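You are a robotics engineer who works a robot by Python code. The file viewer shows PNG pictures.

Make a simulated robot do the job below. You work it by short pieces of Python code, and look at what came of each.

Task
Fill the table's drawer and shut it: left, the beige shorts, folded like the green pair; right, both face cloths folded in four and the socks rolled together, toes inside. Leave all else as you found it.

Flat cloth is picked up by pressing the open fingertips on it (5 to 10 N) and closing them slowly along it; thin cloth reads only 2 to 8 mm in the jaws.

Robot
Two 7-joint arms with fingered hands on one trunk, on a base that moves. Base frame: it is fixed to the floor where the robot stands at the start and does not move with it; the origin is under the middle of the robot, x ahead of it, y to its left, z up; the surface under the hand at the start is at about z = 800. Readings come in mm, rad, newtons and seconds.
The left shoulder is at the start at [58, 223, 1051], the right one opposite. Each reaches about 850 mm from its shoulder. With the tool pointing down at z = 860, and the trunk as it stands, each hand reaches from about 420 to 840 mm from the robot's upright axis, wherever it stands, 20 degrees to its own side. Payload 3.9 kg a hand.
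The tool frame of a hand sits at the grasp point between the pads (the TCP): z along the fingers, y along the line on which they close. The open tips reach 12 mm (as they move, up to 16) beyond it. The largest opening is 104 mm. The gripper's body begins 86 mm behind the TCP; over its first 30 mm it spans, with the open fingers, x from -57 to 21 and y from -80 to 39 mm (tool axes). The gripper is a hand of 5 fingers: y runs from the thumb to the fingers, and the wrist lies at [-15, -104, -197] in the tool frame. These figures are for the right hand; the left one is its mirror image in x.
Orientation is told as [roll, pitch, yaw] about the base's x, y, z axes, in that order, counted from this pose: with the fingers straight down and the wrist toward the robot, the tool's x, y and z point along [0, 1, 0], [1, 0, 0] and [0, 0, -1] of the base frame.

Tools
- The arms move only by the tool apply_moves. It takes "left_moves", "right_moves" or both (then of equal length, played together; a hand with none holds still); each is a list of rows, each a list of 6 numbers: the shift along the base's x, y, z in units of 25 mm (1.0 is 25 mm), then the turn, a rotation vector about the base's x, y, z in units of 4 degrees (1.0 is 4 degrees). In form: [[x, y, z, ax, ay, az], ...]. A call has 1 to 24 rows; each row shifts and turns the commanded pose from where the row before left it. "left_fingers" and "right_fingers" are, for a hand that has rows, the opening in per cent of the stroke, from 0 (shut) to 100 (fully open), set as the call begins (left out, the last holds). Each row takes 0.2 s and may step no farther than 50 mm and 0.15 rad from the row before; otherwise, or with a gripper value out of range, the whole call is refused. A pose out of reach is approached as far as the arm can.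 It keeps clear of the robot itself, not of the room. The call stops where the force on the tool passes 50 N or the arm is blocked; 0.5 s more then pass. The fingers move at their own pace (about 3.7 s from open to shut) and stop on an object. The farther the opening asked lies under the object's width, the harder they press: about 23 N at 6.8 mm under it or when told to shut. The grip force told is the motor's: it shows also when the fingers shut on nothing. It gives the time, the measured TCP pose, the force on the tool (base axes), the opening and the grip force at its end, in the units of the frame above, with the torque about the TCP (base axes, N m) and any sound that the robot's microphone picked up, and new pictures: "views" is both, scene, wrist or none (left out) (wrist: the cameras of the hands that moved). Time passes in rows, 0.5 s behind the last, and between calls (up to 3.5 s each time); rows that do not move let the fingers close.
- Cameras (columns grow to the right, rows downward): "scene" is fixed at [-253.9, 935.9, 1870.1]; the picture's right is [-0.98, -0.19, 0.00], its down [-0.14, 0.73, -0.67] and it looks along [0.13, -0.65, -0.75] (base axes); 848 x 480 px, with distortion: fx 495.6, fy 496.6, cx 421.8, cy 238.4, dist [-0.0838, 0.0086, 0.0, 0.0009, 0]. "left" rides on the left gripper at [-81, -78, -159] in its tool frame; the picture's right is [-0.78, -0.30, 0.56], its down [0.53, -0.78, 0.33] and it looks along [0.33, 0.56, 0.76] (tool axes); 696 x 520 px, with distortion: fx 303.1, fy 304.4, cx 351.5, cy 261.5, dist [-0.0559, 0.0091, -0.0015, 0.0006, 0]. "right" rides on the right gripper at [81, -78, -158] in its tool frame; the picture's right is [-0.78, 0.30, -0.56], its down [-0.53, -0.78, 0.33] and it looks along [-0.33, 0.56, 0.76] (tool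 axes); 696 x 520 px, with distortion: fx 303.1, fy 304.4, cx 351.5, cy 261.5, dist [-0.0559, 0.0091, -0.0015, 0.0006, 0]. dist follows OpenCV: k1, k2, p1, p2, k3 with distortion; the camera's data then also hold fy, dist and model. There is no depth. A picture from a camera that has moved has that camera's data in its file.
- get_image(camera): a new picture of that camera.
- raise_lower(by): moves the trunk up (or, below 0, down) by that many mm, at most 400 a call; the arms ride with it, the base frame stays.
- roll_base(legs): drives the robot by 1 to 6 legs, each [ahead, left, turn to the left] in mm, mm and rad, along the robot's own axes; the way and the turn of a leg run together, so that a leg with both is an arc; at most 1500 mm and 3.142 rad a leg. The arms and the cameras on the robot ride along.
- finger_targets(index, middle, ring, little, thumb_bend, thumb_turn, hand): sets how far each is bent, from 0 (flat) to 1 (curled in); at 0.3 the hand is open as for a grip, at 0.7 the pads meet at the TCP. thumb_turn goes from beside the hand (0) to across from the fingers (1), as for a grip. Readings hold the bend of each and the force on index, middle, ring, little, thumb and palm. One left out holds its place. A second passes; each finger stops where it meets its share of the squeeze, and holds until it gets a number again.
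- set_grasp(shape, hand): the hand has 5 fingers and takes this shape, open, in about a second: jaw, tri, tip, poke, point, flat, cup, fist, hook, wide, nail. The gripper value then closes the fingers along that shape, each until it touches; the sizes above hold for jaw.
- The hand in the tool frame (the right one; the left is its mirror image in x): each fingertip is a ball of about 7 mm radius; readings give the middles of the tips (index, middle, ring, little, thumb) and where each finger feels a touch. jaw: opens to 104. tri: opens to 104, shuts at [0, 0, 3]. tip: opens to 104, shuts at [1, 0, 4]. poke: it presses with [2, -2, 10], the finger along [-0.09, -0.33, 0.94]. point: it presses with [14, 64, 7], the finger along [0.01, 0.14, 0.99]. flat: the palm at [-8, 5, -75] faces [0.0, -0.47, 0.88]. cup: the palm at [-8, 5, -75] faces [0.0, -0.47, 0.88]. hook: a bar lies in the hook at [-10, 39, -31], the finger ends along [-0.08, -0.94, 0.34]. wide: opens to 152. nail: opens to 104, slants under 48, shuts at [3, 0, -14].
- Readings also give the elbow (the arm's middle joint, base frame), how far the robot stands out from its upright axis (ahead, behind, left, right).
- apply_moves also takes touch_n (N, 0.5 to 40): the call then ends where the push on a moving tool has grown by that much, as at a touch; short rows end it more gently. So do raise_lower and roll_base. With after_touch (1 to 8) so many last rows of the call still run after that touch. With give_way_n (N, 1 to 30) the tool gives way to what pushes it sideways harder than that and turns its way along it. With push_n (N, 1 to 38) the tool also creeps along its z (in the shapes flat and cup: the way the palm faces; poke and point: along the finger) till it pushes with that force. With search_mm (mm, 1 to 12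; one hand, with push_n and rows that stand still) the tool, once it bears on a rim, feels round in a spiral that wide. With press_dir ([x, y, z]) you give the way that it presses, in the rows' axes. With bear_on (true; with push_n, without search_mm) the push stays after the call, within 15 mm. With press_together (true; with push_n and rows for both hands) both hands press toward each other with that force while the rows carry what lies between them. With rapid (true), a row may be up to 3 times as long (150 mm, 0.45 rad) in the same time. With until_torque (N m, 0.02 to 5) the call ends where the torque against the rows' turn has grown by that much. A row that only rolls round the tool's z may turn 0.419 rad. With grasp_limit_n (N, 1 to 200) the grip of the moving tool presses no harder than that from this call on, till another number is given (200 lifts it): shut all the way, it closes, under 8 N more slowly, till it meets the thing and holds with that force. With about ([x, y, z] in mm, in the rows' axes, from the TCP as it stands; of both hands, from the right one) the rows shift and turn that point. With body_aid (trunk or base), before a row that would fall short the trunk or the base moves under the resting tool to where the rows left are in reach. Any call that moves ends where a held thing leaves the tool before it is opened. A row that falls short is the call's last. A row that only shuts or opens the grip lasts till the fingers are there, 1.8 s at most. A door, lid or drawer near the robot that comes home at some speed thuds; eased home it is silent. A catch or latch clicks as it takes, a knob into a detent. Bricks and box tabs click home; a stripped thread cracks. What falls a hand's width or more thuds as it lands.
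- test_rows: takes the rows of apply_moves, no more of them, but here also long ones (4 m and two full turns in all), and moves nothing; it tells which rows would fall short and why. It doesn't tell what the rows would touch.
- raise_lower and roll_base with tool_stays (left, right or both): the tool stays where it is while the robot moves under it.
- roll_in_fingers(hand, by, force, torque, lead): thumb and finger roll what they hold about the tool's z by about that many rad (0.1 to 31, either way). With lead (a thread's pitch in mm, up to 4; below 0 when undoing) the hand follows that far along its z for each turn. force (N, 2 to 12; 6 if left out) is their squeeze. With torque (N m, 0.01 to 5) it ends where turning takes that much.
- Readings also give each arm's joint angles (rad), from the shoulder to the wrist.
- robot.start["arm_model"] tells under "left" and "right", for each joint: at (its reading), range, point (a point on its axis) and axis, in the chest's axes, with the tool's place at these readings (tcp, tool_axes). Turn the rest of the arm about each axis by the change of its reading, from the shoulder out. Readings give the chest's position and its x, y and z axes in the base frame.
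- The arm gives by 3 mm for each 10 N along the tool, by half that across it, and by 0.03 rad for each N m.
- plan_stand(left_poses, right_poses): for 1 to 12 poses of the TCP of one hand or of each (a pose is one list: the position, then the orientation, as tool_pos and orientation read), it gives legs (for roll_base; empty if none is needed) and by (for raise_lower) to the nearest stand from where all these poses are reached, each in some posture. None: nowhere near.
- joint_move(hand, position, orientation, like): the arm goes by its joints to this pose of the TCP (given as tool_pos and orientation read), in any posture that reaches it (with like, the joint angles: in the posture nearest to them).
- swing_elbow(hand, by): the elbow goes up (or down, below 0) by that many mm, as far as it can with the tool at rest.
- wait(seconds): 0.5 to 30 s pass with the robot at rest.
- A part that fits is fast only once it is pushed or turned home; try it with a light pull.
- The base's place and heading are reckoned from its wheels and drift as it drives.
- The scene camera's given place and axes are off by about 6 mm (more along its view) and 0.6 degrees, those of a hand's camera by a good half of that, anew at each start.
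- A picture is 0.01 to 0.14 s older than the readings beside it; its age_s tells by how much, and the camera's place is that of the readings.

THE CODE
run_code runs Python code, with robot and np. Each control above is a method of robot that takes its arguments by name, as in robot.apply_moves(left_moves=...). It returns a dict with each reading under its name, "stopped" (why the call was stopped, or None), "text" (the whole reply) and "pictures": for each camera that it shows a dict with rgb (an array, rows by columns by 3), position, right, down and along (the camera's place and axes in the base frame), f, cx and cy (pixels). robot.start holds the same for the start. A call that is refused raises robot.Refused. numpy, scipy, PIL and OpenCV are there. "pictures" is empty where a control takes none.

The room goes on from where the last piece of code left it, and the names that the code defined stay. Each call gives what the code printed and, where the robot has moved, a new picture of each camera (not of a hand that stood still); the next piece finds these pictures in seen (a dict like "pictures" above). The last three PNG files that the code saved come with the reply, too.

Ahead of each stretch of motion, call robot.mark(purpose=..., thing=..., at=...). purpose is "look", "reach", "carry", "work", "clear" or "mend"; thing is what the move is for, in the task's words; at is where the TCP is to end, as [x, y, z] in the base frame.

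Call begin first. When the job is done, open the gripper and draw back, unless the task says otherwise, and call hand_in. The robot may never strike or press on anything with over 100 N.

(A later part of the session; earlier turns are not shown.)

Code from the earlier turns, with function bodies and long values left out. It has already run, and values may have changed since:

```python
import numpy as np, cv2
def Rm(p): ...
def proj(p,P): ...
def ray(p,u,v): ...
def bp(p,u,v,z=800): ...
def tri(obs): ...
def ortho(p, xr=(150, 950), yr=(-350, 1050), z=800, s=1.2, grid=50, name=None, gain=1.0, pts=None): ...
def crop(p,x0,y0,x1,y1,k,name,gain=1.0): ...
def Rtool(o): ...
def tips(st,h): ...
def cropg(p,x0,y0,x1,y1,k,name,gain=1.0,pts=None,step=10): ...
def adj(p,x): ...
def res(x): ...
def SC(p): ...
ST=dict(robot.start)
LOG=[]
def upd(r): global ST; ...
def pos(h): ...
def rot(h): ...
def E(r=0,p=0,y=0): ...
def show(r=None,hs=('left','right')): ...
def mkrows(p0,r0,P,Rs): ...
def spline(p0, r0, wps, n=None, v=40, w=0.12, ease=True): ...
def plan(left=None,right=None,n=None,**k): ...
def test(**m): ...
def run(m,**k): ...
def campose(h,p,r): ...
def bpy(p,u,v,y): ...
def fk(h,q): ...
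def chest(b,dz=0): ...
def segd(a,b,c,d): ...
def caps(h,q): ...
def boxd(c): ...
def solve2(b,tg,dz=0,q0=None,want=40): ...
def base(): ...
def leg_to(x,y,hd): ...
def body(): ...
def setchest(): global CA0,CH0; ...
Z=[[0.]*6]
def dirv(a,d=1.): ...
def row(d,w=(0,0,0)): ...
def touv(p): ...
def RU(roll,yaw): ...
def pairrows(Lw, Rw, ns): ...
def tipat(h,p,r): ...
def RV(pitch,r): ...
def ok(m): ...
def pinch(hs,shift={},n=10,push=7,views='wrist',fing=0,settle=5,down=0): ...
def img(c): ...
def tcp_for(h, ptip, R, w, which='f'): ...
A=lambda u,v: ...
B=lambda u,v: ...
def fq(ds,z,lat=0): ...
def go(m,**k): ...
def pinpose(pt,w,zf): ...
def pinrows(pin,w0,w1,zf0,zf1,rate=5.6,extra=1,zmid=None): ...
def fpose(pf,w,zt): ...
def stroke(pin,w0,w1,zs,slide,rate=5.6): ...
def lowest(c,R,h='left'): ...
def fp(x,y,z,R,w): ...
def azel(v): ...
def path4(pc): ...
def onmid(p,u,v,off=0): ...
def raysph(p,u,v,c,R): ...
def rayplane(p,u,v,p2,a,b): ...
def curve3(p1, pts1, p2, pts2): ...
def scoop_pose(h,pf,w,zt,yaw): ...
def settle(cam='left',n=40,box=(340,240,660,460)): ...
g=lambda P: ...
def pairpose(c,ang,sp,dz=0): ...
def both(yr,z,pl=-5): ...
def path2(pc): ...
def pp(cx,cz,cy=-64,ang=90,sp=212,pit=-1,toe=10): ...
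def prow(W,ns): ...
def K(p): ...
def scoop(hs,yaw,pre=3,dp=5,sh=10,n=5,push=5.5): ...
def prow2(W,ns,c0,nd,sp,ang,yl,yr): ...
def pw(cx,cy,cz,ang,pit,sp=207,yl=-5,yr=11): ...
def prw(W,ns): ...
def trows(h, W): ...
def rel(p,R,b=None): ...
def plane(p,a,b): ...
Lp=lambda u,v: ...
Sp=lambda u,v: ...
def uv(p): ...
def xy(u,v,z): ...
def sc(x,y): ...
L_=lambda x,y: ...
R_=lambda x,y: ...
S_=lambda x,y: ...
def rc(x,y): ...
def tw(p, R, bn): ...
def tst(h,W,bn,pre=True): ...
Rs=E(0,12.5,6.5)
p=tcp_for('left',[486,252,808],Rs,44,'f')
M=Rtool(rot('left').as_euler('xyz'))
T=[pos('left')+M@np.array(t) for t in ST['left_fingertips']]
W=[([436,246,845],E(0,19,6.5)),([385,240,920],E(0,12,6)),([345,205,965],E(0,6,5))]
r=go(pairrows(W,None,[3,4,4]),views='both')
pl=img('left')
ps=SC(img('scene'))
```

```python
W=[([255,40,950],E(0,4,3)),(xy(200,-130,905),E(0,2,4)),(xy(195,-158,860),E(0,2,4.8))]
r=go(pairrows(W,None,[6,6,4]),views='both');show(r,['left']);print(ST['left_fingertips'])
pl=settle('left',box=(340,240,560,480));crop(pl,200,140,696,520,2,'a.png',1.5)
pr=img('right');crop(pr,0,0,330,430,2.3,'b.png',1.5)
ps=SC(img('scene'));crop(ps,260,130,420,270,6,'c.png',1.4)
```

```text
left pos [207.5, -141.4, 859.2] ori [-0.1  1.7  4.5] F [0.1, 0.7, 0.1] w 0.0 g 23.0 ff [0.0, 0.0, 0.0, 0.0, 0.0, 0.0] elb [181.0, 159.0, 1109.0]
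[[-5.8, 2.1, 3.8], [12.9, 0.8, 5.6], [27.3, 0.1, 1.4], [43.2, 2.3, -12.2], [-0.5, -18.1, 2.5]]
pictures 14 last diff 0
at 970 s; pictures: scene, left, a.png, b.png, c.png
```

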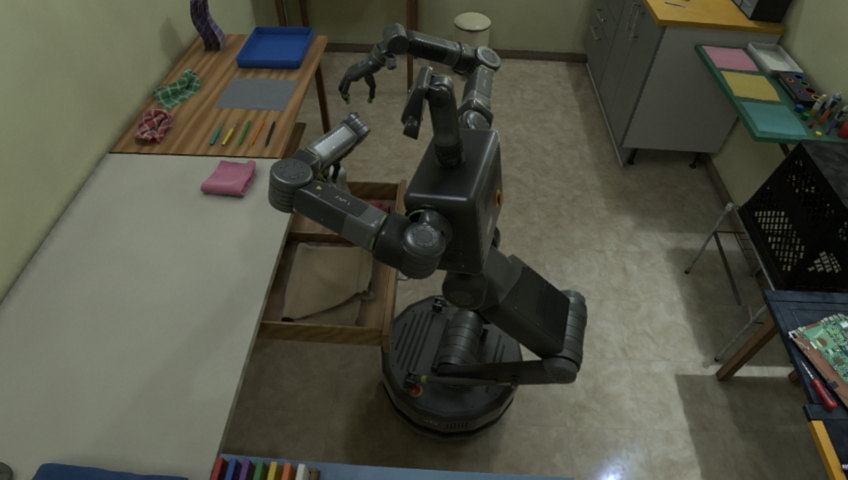

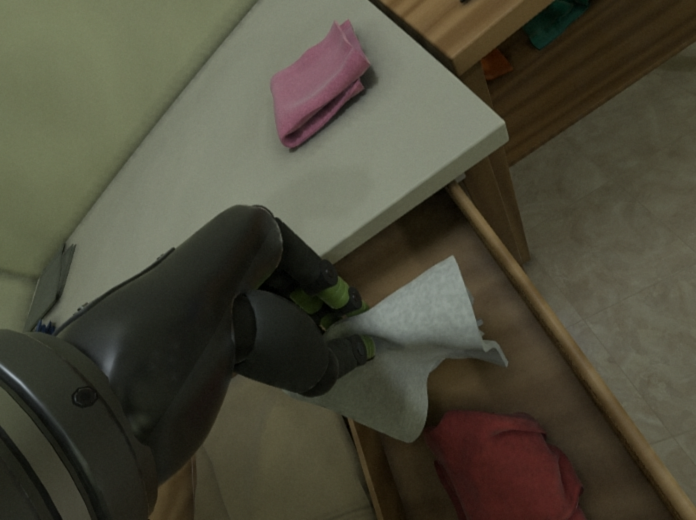

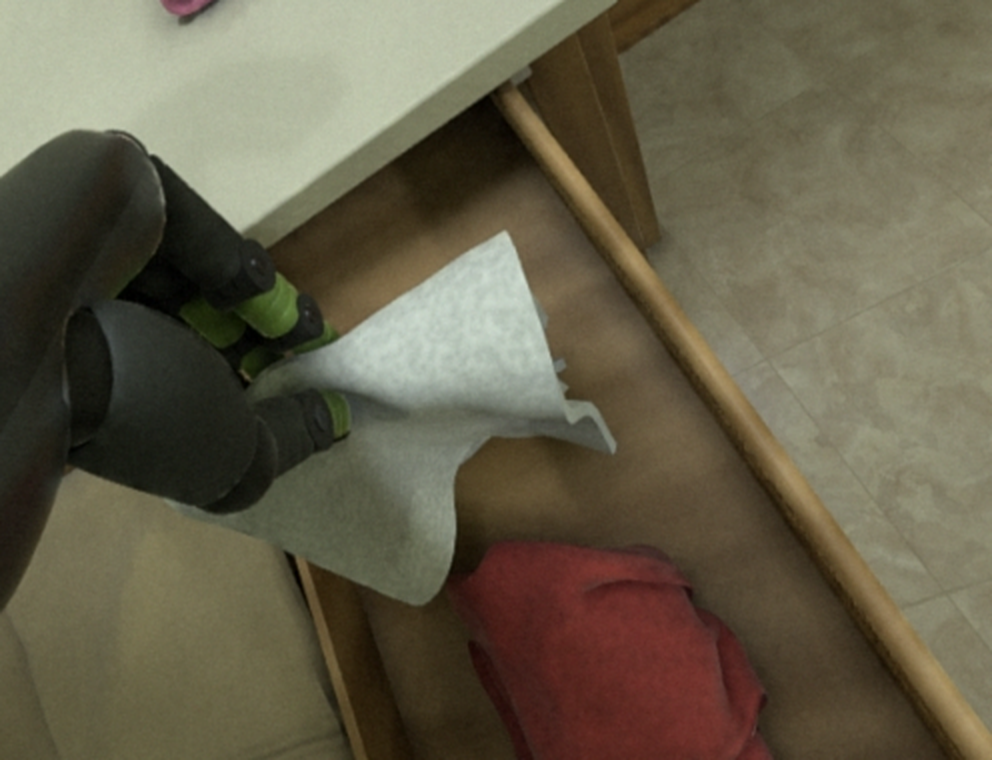

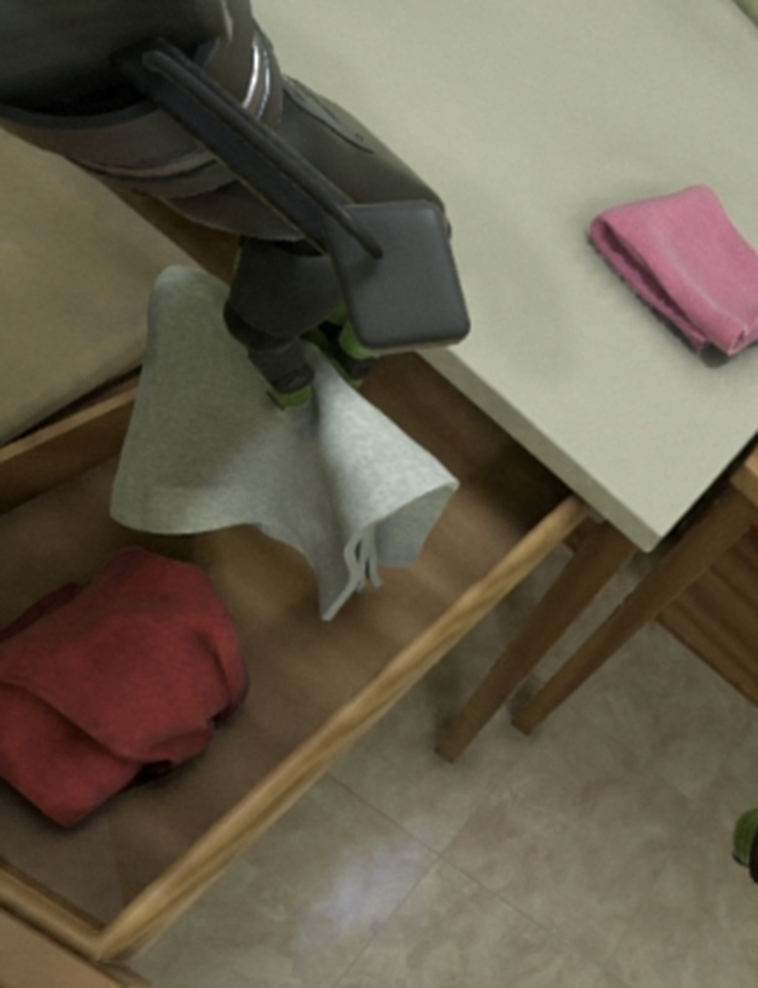

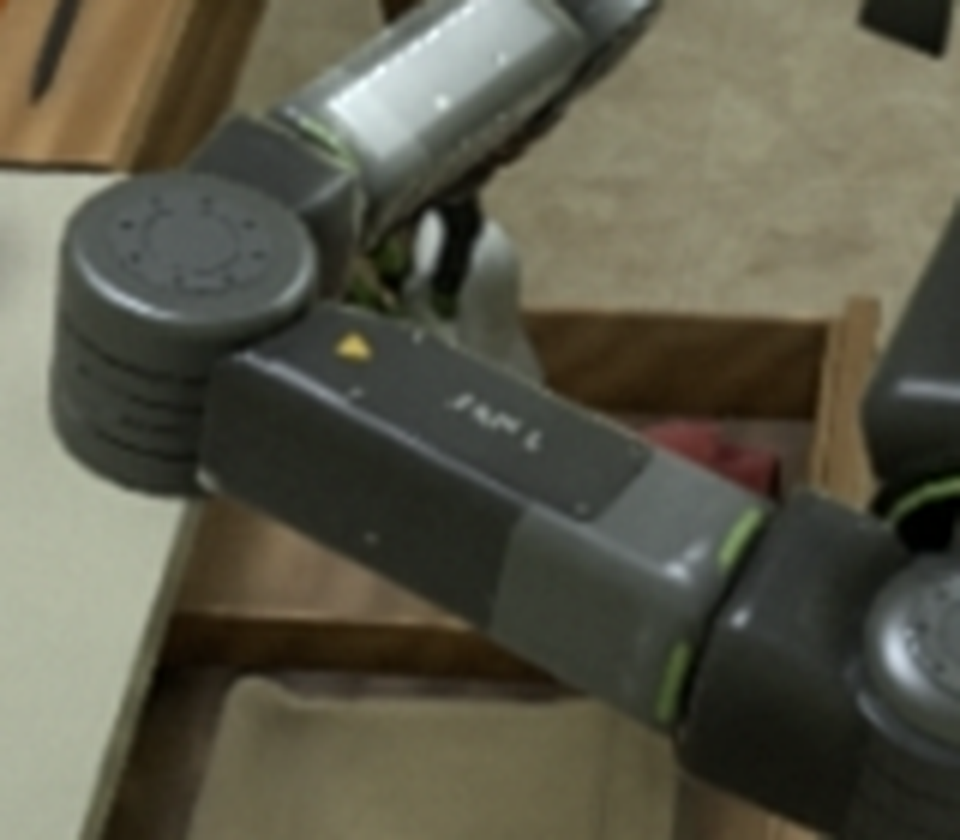

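```python
L_=lambda x,y:(pl,200+x/2,140+y/2)
R_=lambda x,y:(pr,x/2.3,y/2.3)
for nm,o in {'hemL':[L_(420,603),R_(113,515)],'hemR':[L_(614,452),R_(326,619)],'foldR':[L_(505,232),R_(457,485)],'hemMid':[L_(490,437),R_(250,523)],
   'sockfar':[L_(500,543),R_(133,548)],'sockfar2':[L_(645,546),R_(228,620)]}.items():
    X,e=tri(o);print(nm,uv(X),np.round(e,1))
print(uv(pos('left')))
print('edge',uv(bp(pl,200+270/2,140+245/2,772)),uv(bp(pl,200+610/2,140+5/2,772)))
print('wallR',uv(bp(pl,200+495/2,140+97/2,757)),uv(bp(pl,200+955/2,140+755/2,757)),'div',uv(bp(pl,200+360/2,140+590/2,692)),uv(bp(pl,200+415/2,140+755/2,692)))
```

```text
hemL [ 120.7 -131.1  780.6] [3.7 3.7]
hemR [ 143.6 -220.   770.8] [5.5 5.5]
foldR [ 207.4 -229.7  840. ] [3.5 3.5]
hemMid [ 159.5 -174.8  780.2] [5.6 5.6]
sockfar [ 124.7 -150.5  758.8] [9. 9.]
sockfar2 [ 110.6 -210.4  804.1] [2.5 2.5]
[ 194.9 -158.3  859.2]
edge [ 302.6 -115.4  772. ] [ 301.8 -314.5  772. ]
wallR [ 307.5 -253.3  757. ] [  35.4 -251.8  757. ] div [136.5 -54.6 692. ] [ 60.  -53.8 692. ]
at 970 s; pictures: none, as the robot has not moved
```

```python
W=[(xy(208,-157,814),E(0,8,4.8)),(xy(229,-157,779),E(0,-2,4.8)),(xy(254,-157,738),E(0,-30,4.8))]
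r=go(pairrows(W,None,[4,4,6]),views='both');show(r,['left'])
pl=img('left');crop(pl,200,140,696,520,2,'a.png',1.5)
pr=img('right');crop(pr,0,60,330,430,2.6,'b.png',1.5)
```

```text
left pos [266.4, -134.9, 738.6] ori [  0.1 -29.8   4.9] F [0.3, 0.9, 0.7] w 0.0 g 23.0 ff [0.0, 0.1, 0.0, 0.0, 0.0, 0.1] elb [161.0, 151.0, 918.0]
at 973 s; pictures: scene, left, a.png, b.png
```

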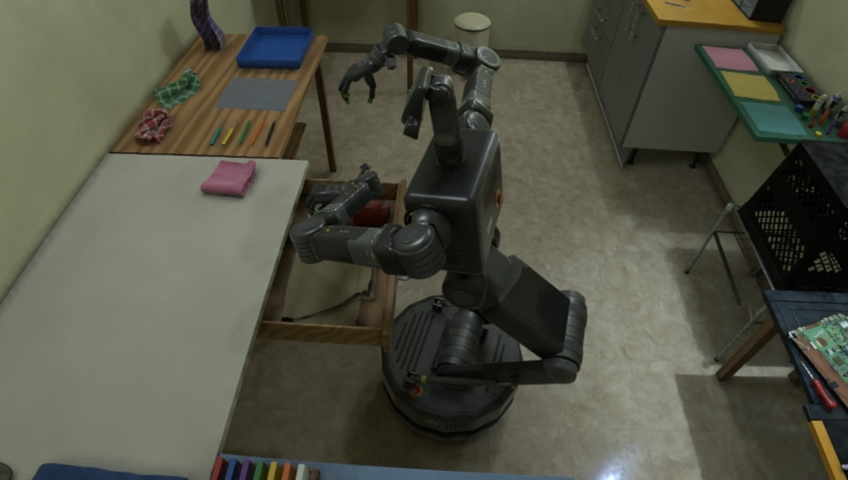

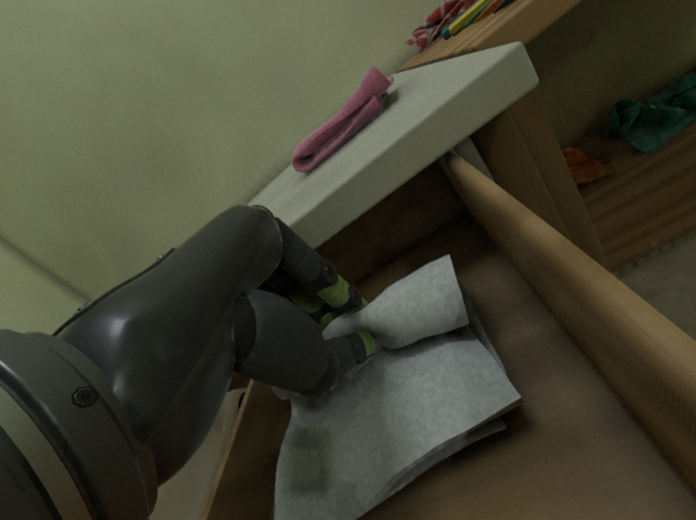

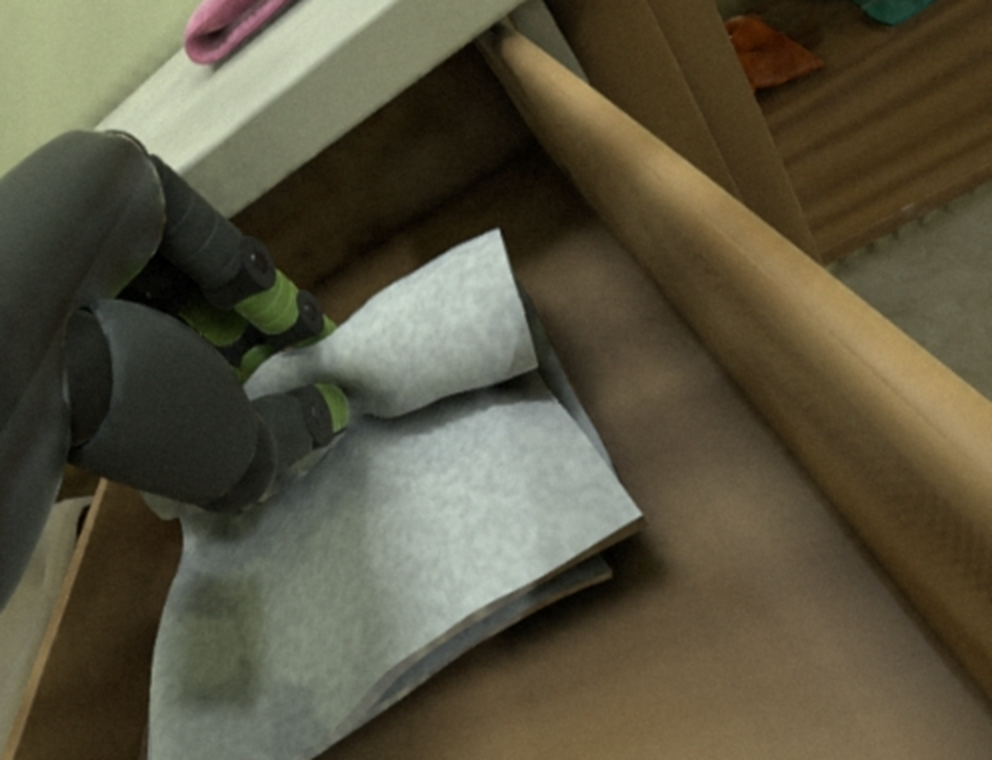

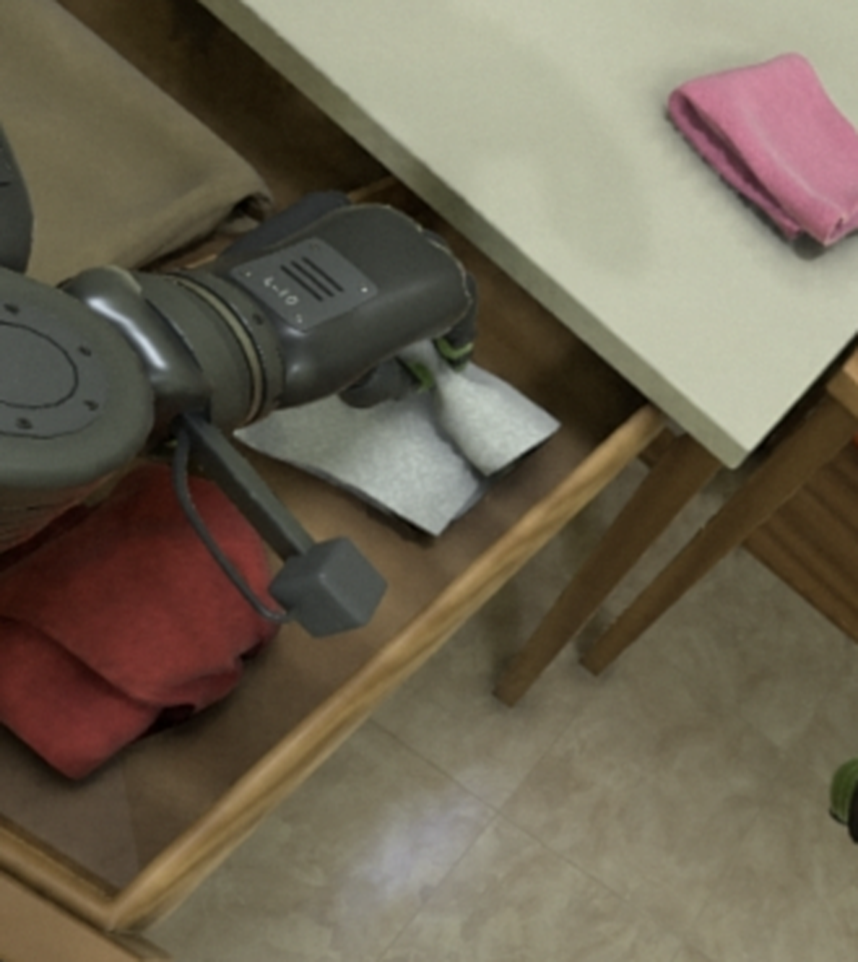

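```python
W=[(xy(264,-157,755),E(0,-30,4.8))]
r=go(pairrows(W,None,[4]),views='both');show(r,['left'])
pl=img('left');crop(pl,200,140,696,520,2,'a.png',1.5)
pr=img('right');crop(pr,60,130,270,320,4.5,'b.png',1.5)
print('hemR',uv(bp(pl,520,399,705)))
```

```text
left pos [275.8, -134.3, 754.4] ori [ -0.4 -30.1   5.1] F [0.3, 0.7, 0.2] w 0.0 g 23.0 ff [0.0, 0.1, 0.1, 0.0, 0.1, 0.0] elb [158.0, 160.0, 904.0]
hemR [ 205.5 -219.5  705. ]
at 975 s; pictures: scene, left, a.png, b.png
```

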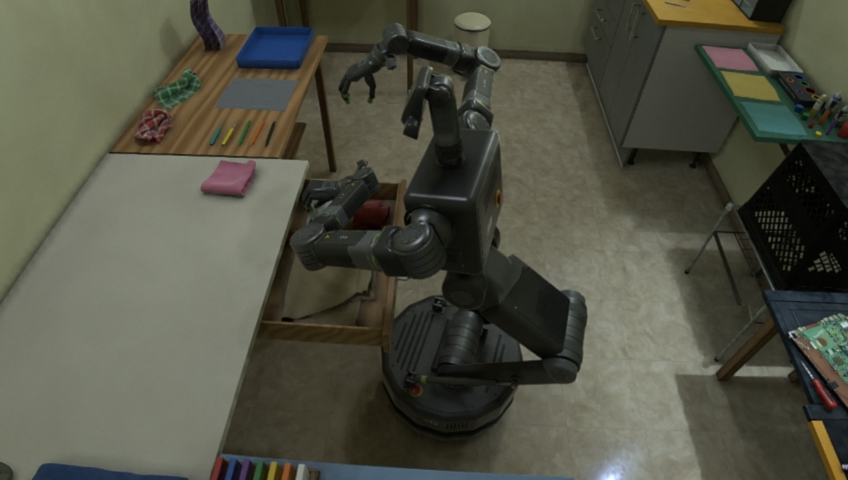

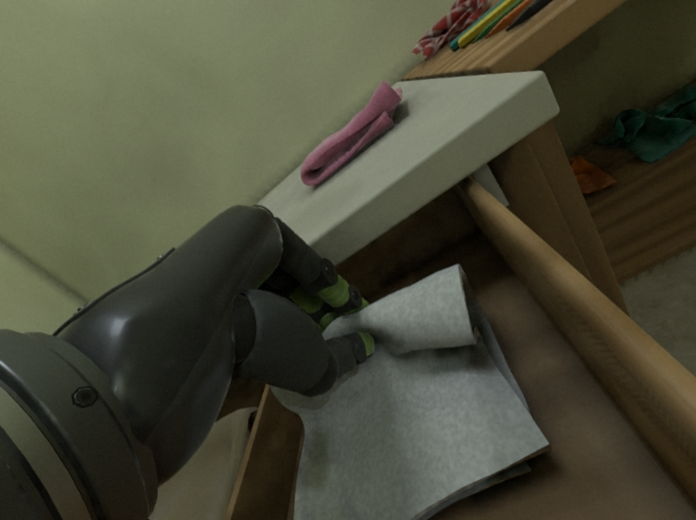

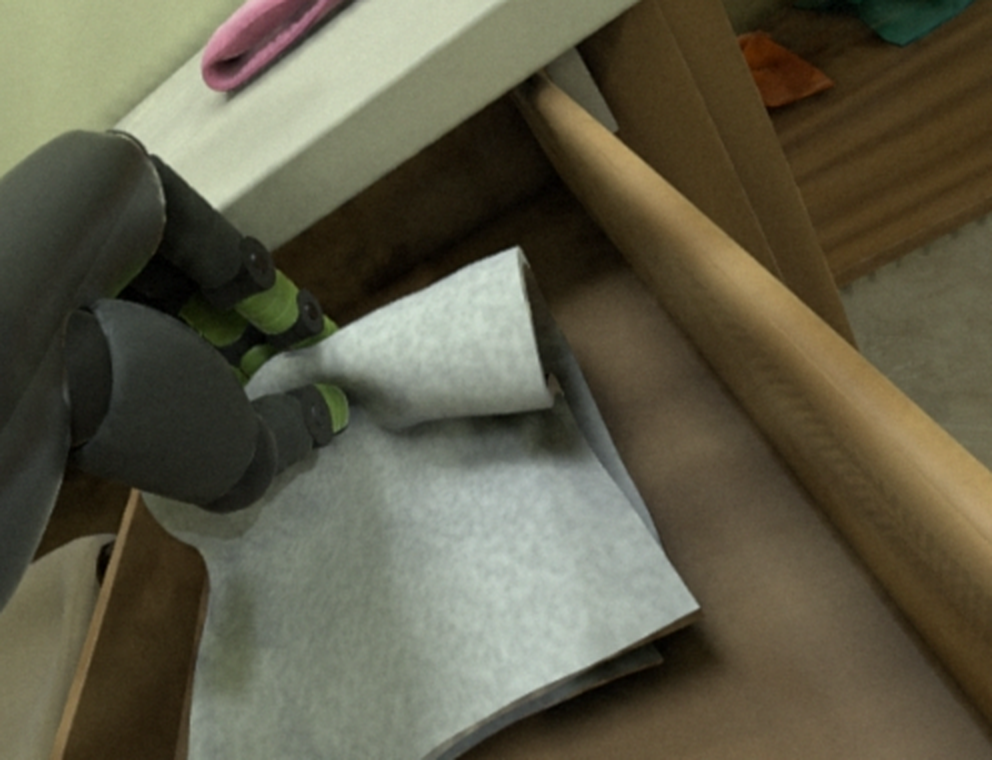

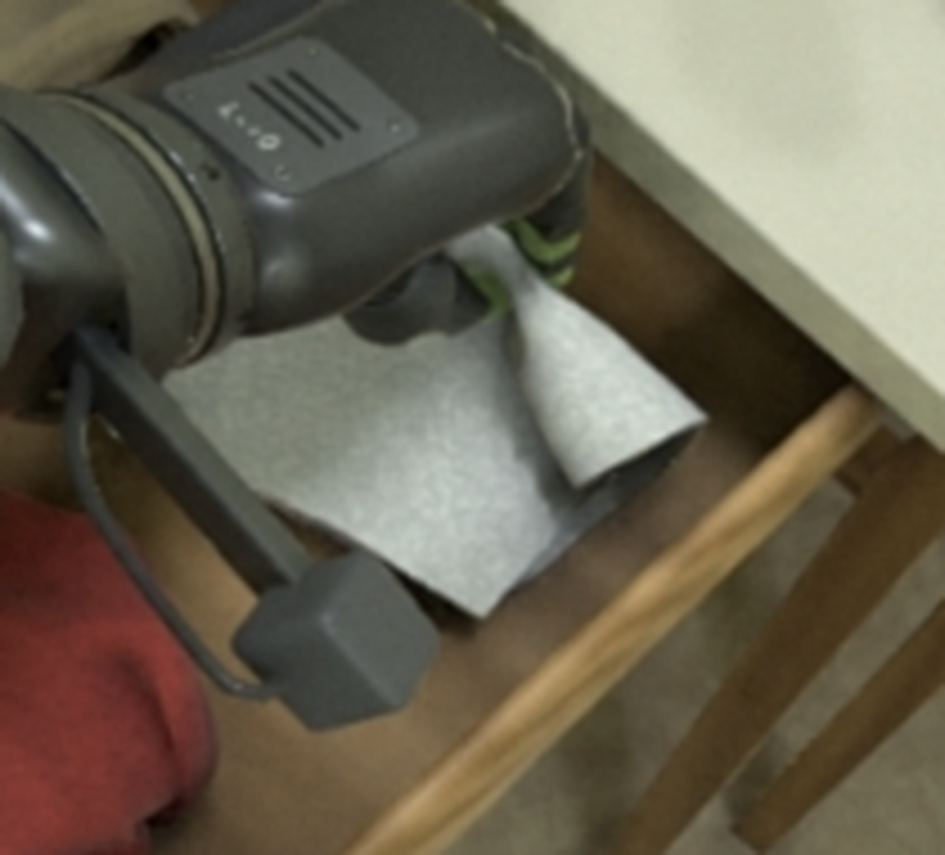

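```python
robot.mark(purpose='clear',thing='white face cloth',at=[float(x) for x in xy(200,-150,860)])
r=upd(robot.apply_moves(left_moves=Z*7,left_fingers=30,views='wrist'));show(r,['left'])
pl=img('left');crop(pl,200,140,696,520,2,'a.png',1.5)
pr=img('right');crop(pr,60,130,270,320,4.5,'b.png',1.5)
```

```text
left pos [275.4, -134.7, 754.2] ori [ -0.4 -30.2   5.1] F [-1.3, 0.2, 0.3] w 31.4 g 0.0 ff [0.1, 1.8, 0.0, 0.0, 0.1, 0.1] elb [157.0, 160.0, 903.0]
at 978 s; pictures: scene, left, a.png, b.png
```

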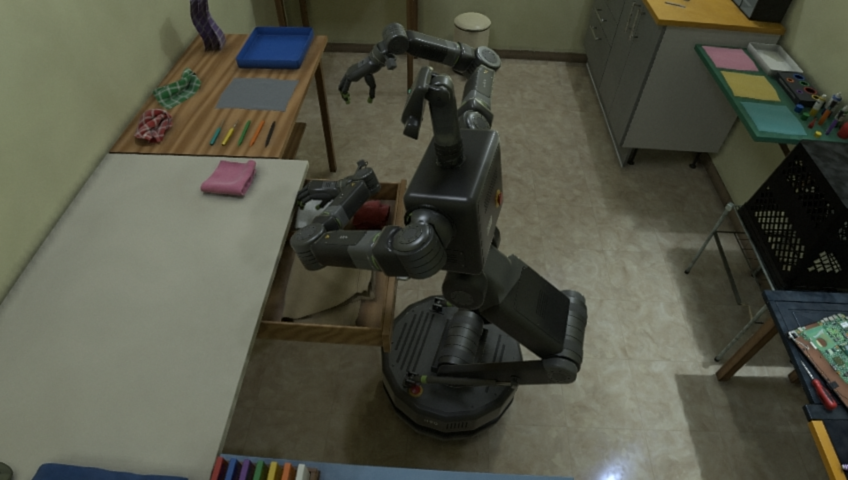

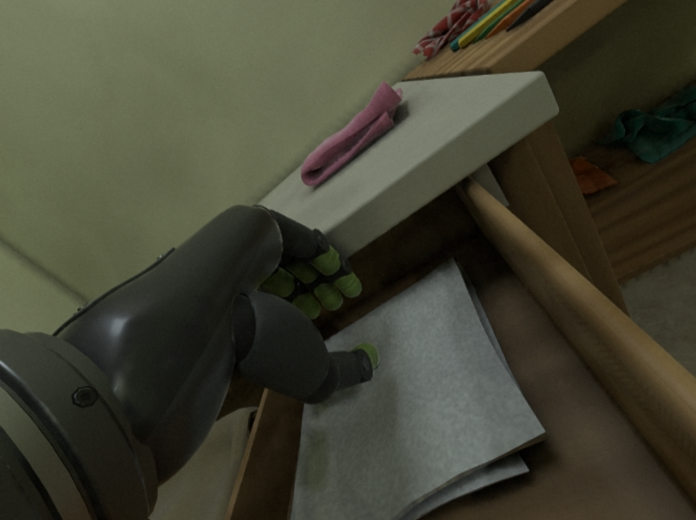

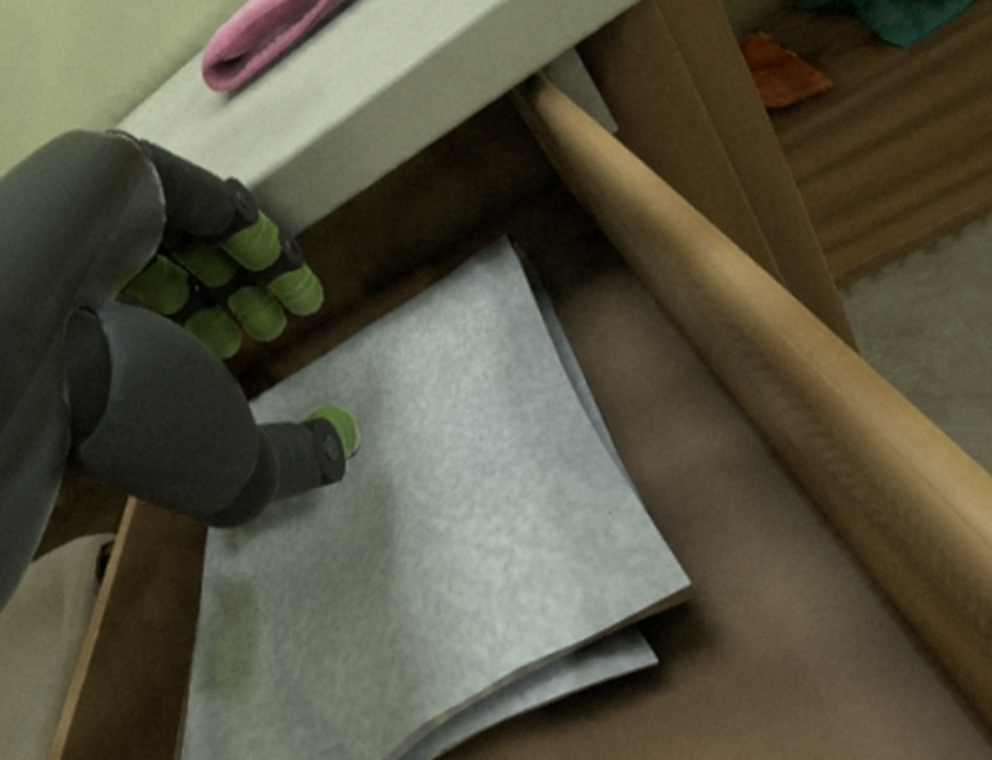

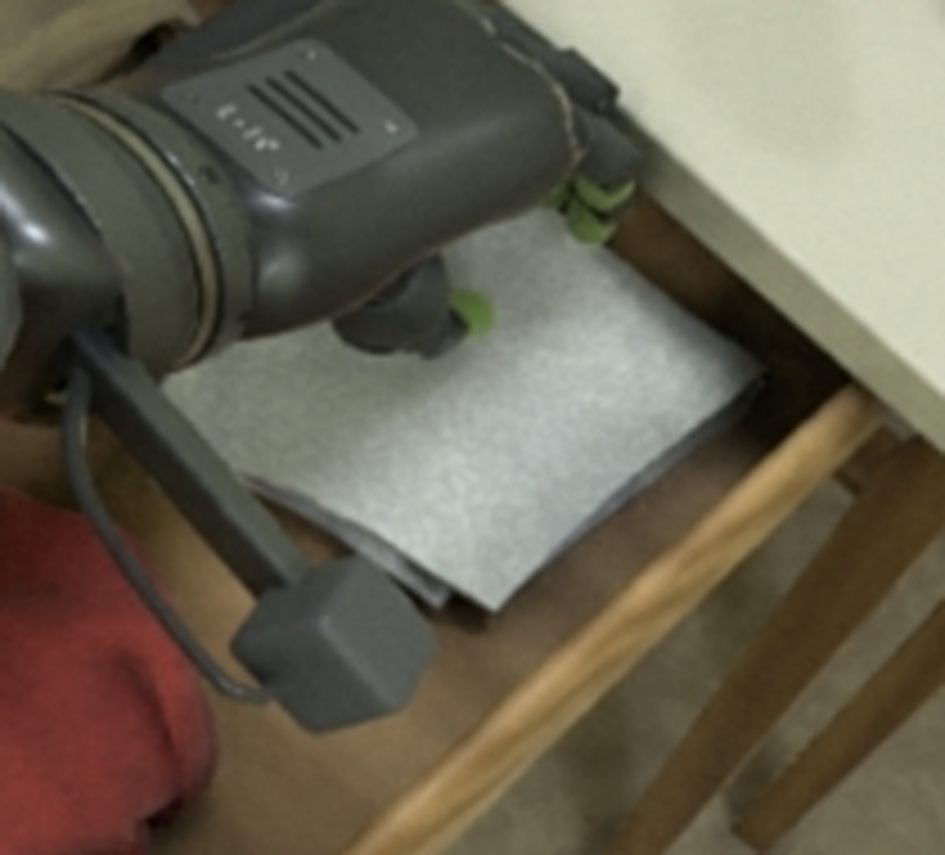

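```python
bn=(-225,0,22)
pLk,RLk=rel([380,270,1000],E(0,0,-5))
pRk,RRk=tw([450,-185,915],E(0,-3,45),bn)
r0=pos('right')
Lw=[(xy(246,-157,770),E(0,-28,4.8)),(xy(205,-130,880),E(0,-8,0)),(xy(200,20,960),E(0,0,-8)),(pLk,RLk)]
Rw=[(r0,rot('right')),(r0+0.2*(pRk-r0),E(0,-5,15)),(r0+0.6*(pRk-r0),E(0,-4,14)),(pRk,RRk)]
print(tst('right',[((505,-157,870),E(0,-2,45)),((505,-157,825),E(0,-2,45)),((370,-165,825),E(0,-2,45)),((412,-110,860),E(0,10,93)),((412,-102,815),E(0,21,93)),((400,-190,965),E(0,5,93)),(xy(238,-200,900),E(-10,-5,94.8)),(xy(238,-200,826),E(-10,-5,94.8)),(xy(238,-115,735),E(-10,-5,94.8))],bn,pre=False))
r=go(pairrows(Lw,Rw,[3,5,5,6]),right_fingers=42,views='both');show(r)
pr=img('right');ps=SC(img('scene'))
ortho(pr,(-40,400),(-300,0),706,2.2,name='a.png',gain=1.6)
crop(pr,0,0,400,450,2.2,'b.png',1.6)
```

```text
every row is in reach
right fingertips at the last pose, as now bent (base frame): [[136.0, -256.0, 733.0], [150.0, -264.0, 736.0], [165.0, -271.0, 743.0], [175.0, -276.0, 757.0], [110.0, -318.0, 729.0]]
left pos [194.0, 241.7, 1001.1] ori [  0.2   0.  -14.9] F [0.4, 0.7, 0.5] w 30.9 g 0.0 ff [0.0, 0.0, 0.1, 0.1, 0.1, 0.0] elb [9.0, 545.0, 1072.9]
right pos [250.7, -471.2, 915.1] ori [-0.1 -3.1 13.2] F [0.5, 0.5, 0.5] w 43.8 g 0.0 ff [0.1, 0.0, 0.1, 0.0, 0.0, 0.0] elb [-160.0, -516.0, 1074.0]
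at 982 s; pictures: scene, right, left, a.png, b.png
```

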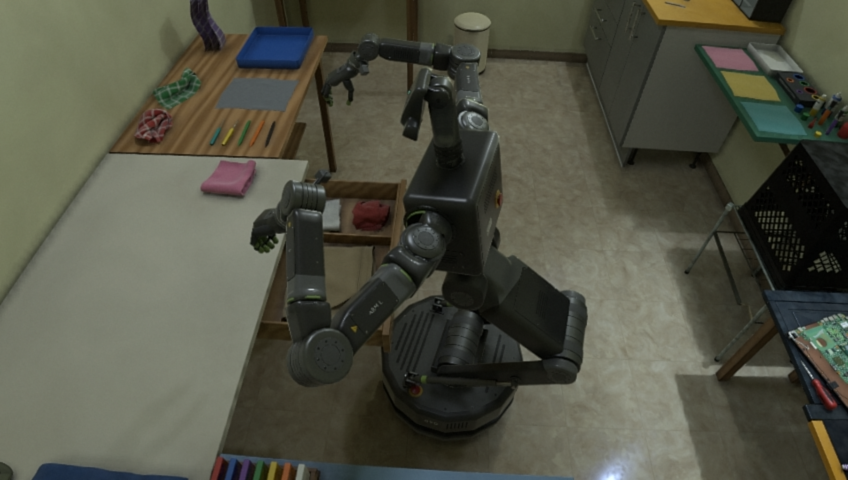

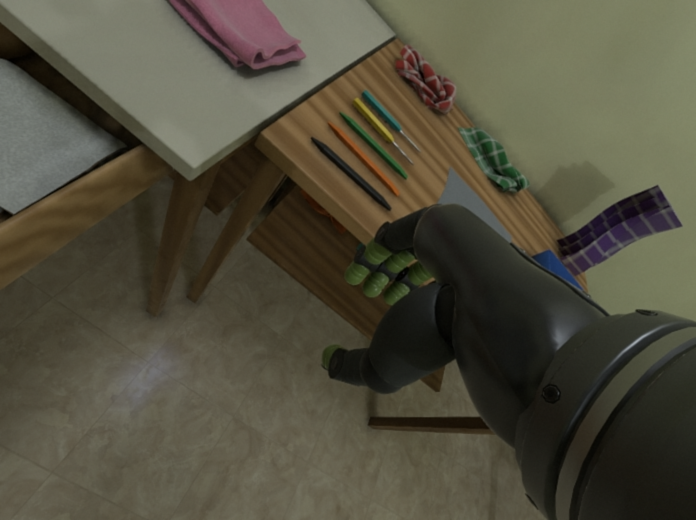

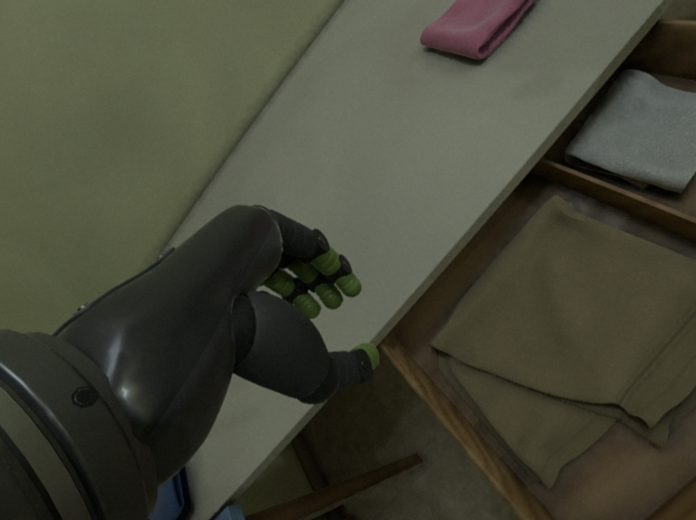

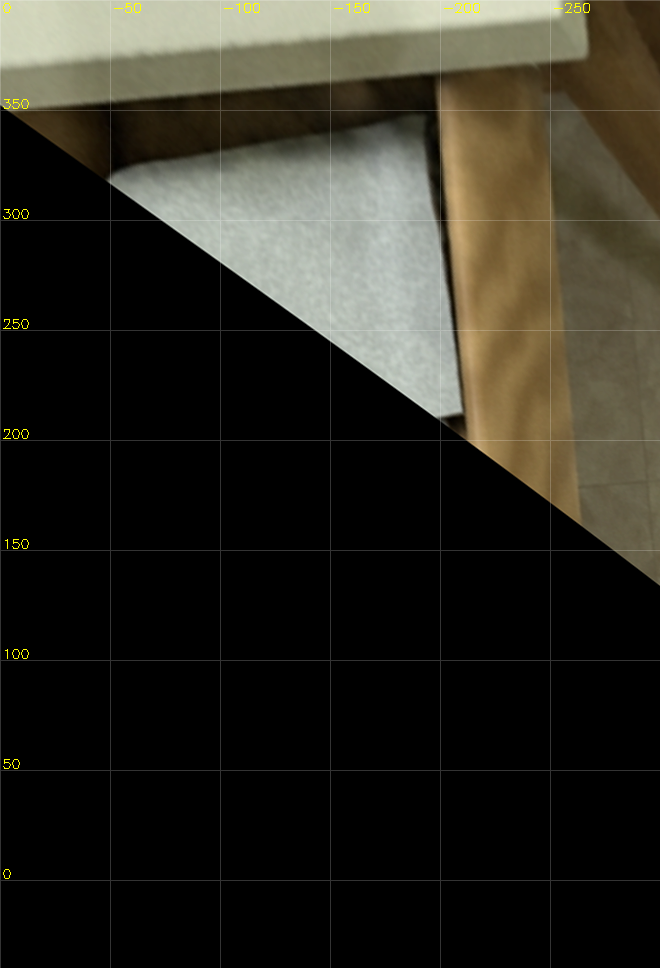

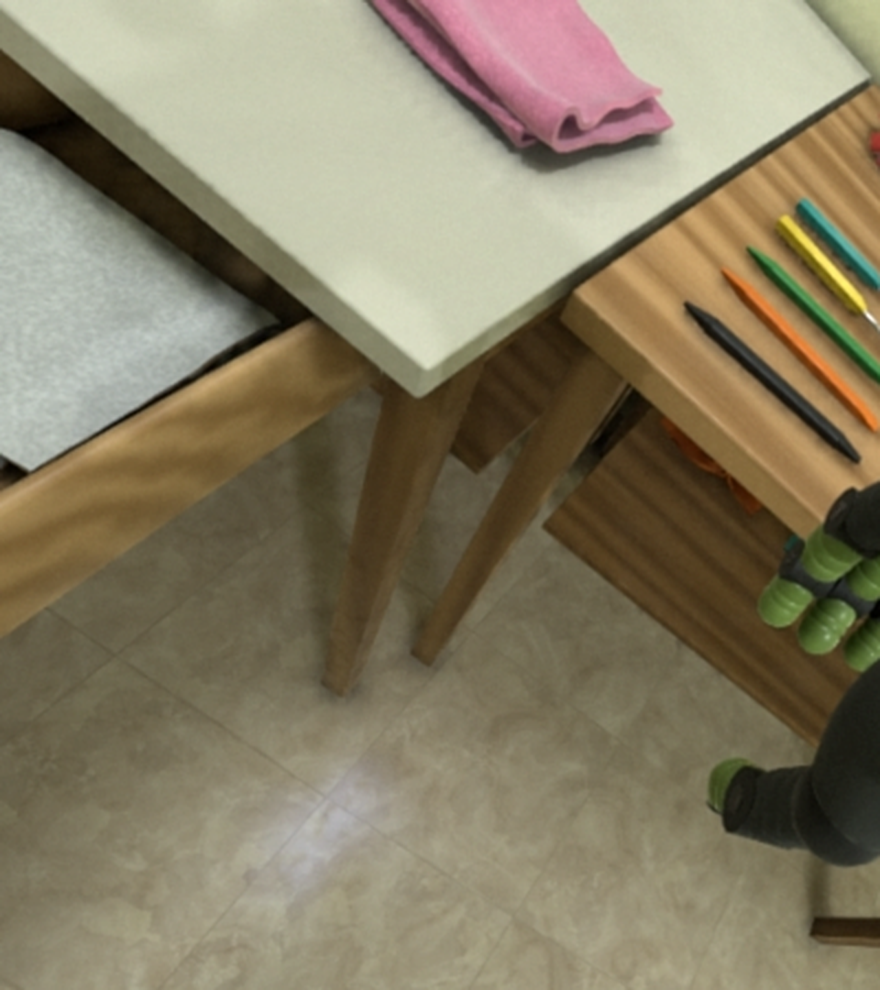

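```python
pl=img('left')
crop(pl,540,30,696,230,5,'a.png',1.6)
ortho(pl,(130,400),(-280,0),706,3,grid=25,name='b.png',gain=1.6)
print([ (k,ST[k]) for k in ST if 'out' in k or 'chest' in k])
print(LOG[-1][-900:])
```

```text
[('stands out', [620.0, 430.0, 610.0, 600.0]), ('chest position', [-201.5, 33.7, 1046.7]), ('chest axes', [[0.9697, -0.1633, -0.1817], [0.1662, 0.9861, 0.0004], [0.1791, -0.0306, 0.9834]]), ("left joints allow a turn about the tool's z of", [3.665, -2.269]), ("right joints allow a turn about the tool's z of", [3.316, -1.745]), ('left hand out of reach, approached as far as the arm can', 'row 5 (row 5: joint 4 at its end (1 is at the shoulder); short by 4.0 mm and 0.0 rad)')]
1.2, 915.1]
right_orientation: [-0.002, -0.054, 0.23]
right_wrist_force: [0.5, 0.5, 0.5]
right_torque: [-0.09, 0.08, 0.0]
right_width: 43.8
right_grasp_force: 0.0
right_shape: jaw
right_bend: [0.53, 0.54, 0.53, 0.53, 0.54, 1.0]
right_finger forces: [0.1, 0.0, 0.1, 0.0, 0.0, 0.0]
right_fingertips: [[5.7, 29.4, 4.6], [-11.4, 27.5, 4.2], [-28.3, 30.0, -0.6], [-41.9, 31.7, -12.3], [0.1, -30.7, 3.0]]
right_joint angles: [2.154, 1.319, -1.854, 1.58, 1.78, -0.984, -0.176]
right_elbow: [-160.0, -516.0, 1074.0]
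left joints allow a turn about the tool's z of: [3.665, -2.269]
right joints allow a turn about the tool's z of: [3.316, -1.745]
trunk travel left (down, up): [-167.0, 225.0]
robot x, y, heading: [-226.7, 38.9, -0.169]
stands out: [620.0, 430.0, 610.0, 600.0]
chest position: [-201.5, 33.7, 1046.7]
chest axes: [[0.9697, -0.1633, -0.1817], [0.1662, 0.9861, 0.0004], [0.1791, -0.0306, 0.9834]]
at 982 s; pictures: a.png, b.png
```

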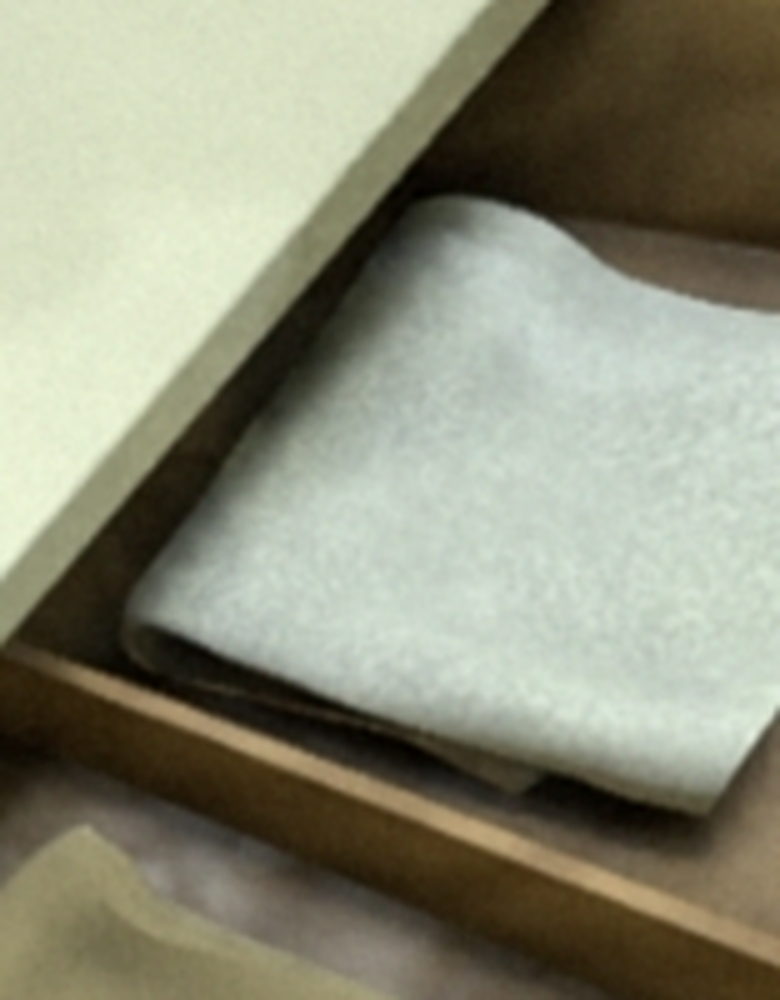

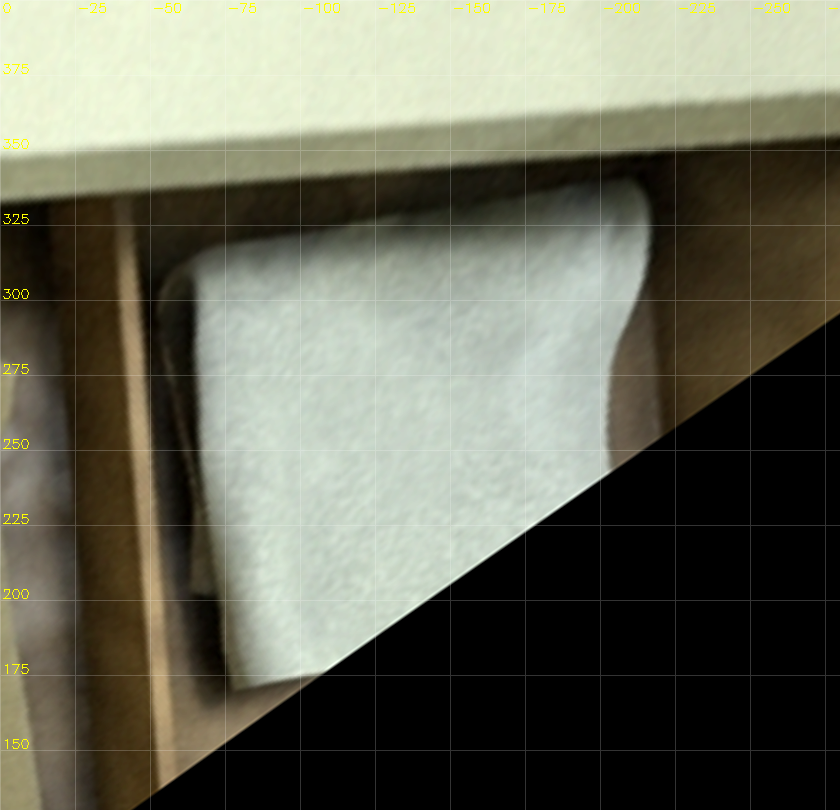

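```python
robot.mark(purpose='reach',thing='pink face cloth',at=[505.,-157.,826.])
lg=leg_to(-225,0,22);print(lg)
r=upd(robot.roll_base(legs=[lg]));show(r);print(base(),np.degrees(base()[2]))
pl=img('left');pr=img('right');ps=SC(img('scene'))
M=Rtool(rot('right').as_euler('xyz'));T=[pos('right')+M@np.array(t) for t in ST['right_fingertips']];print(np.round(T))
ortho(pr,(280,680),(-320,0),812,2.4,grid=25,name='a.png',gain=1.3,pts=T)
crop(ps,270,160,420,260,6.5,'b.png',1.5)
ortho(pl,(-40,400),(-300,0),706,2.2,name='c.png',gain=1.6)
```

```text
[-2.5148977232192173, -39.357410375809295, 0.5529724354387525]
left pos [30.1, 388.6, 1001.1] ori [ 0.2  0.  16.3] F [0.0, 0.8, 0.7] w 30.9 g 0.1 ff [0.0, 0.0, 0.0, 0.0, 0.0, 0.0] elb [-285.0, 553.0, 1073.0]
right pos [447.5, -192.1, 915.1] ori [-0.1 -3.  44.3] F [0.1, 0.7, 0.3] w 43.8 g 0.0 ff [0.0, 0.0, 0.0, 0.0, 0.0, 0.0] elb [119.0, -443.0, 1074.0]
[-223.7     -1.7      0.379] 21.7151004354582
[[ 465. -167.  912.]
 [ 475. -181.  912.]
 [ 489. -191.  917.]
 [ 499. -200.  929.]
 [ 426. -213.  911.]]
at 984 s; pictures: scene, right, left, a.png, b.png, c.png
```

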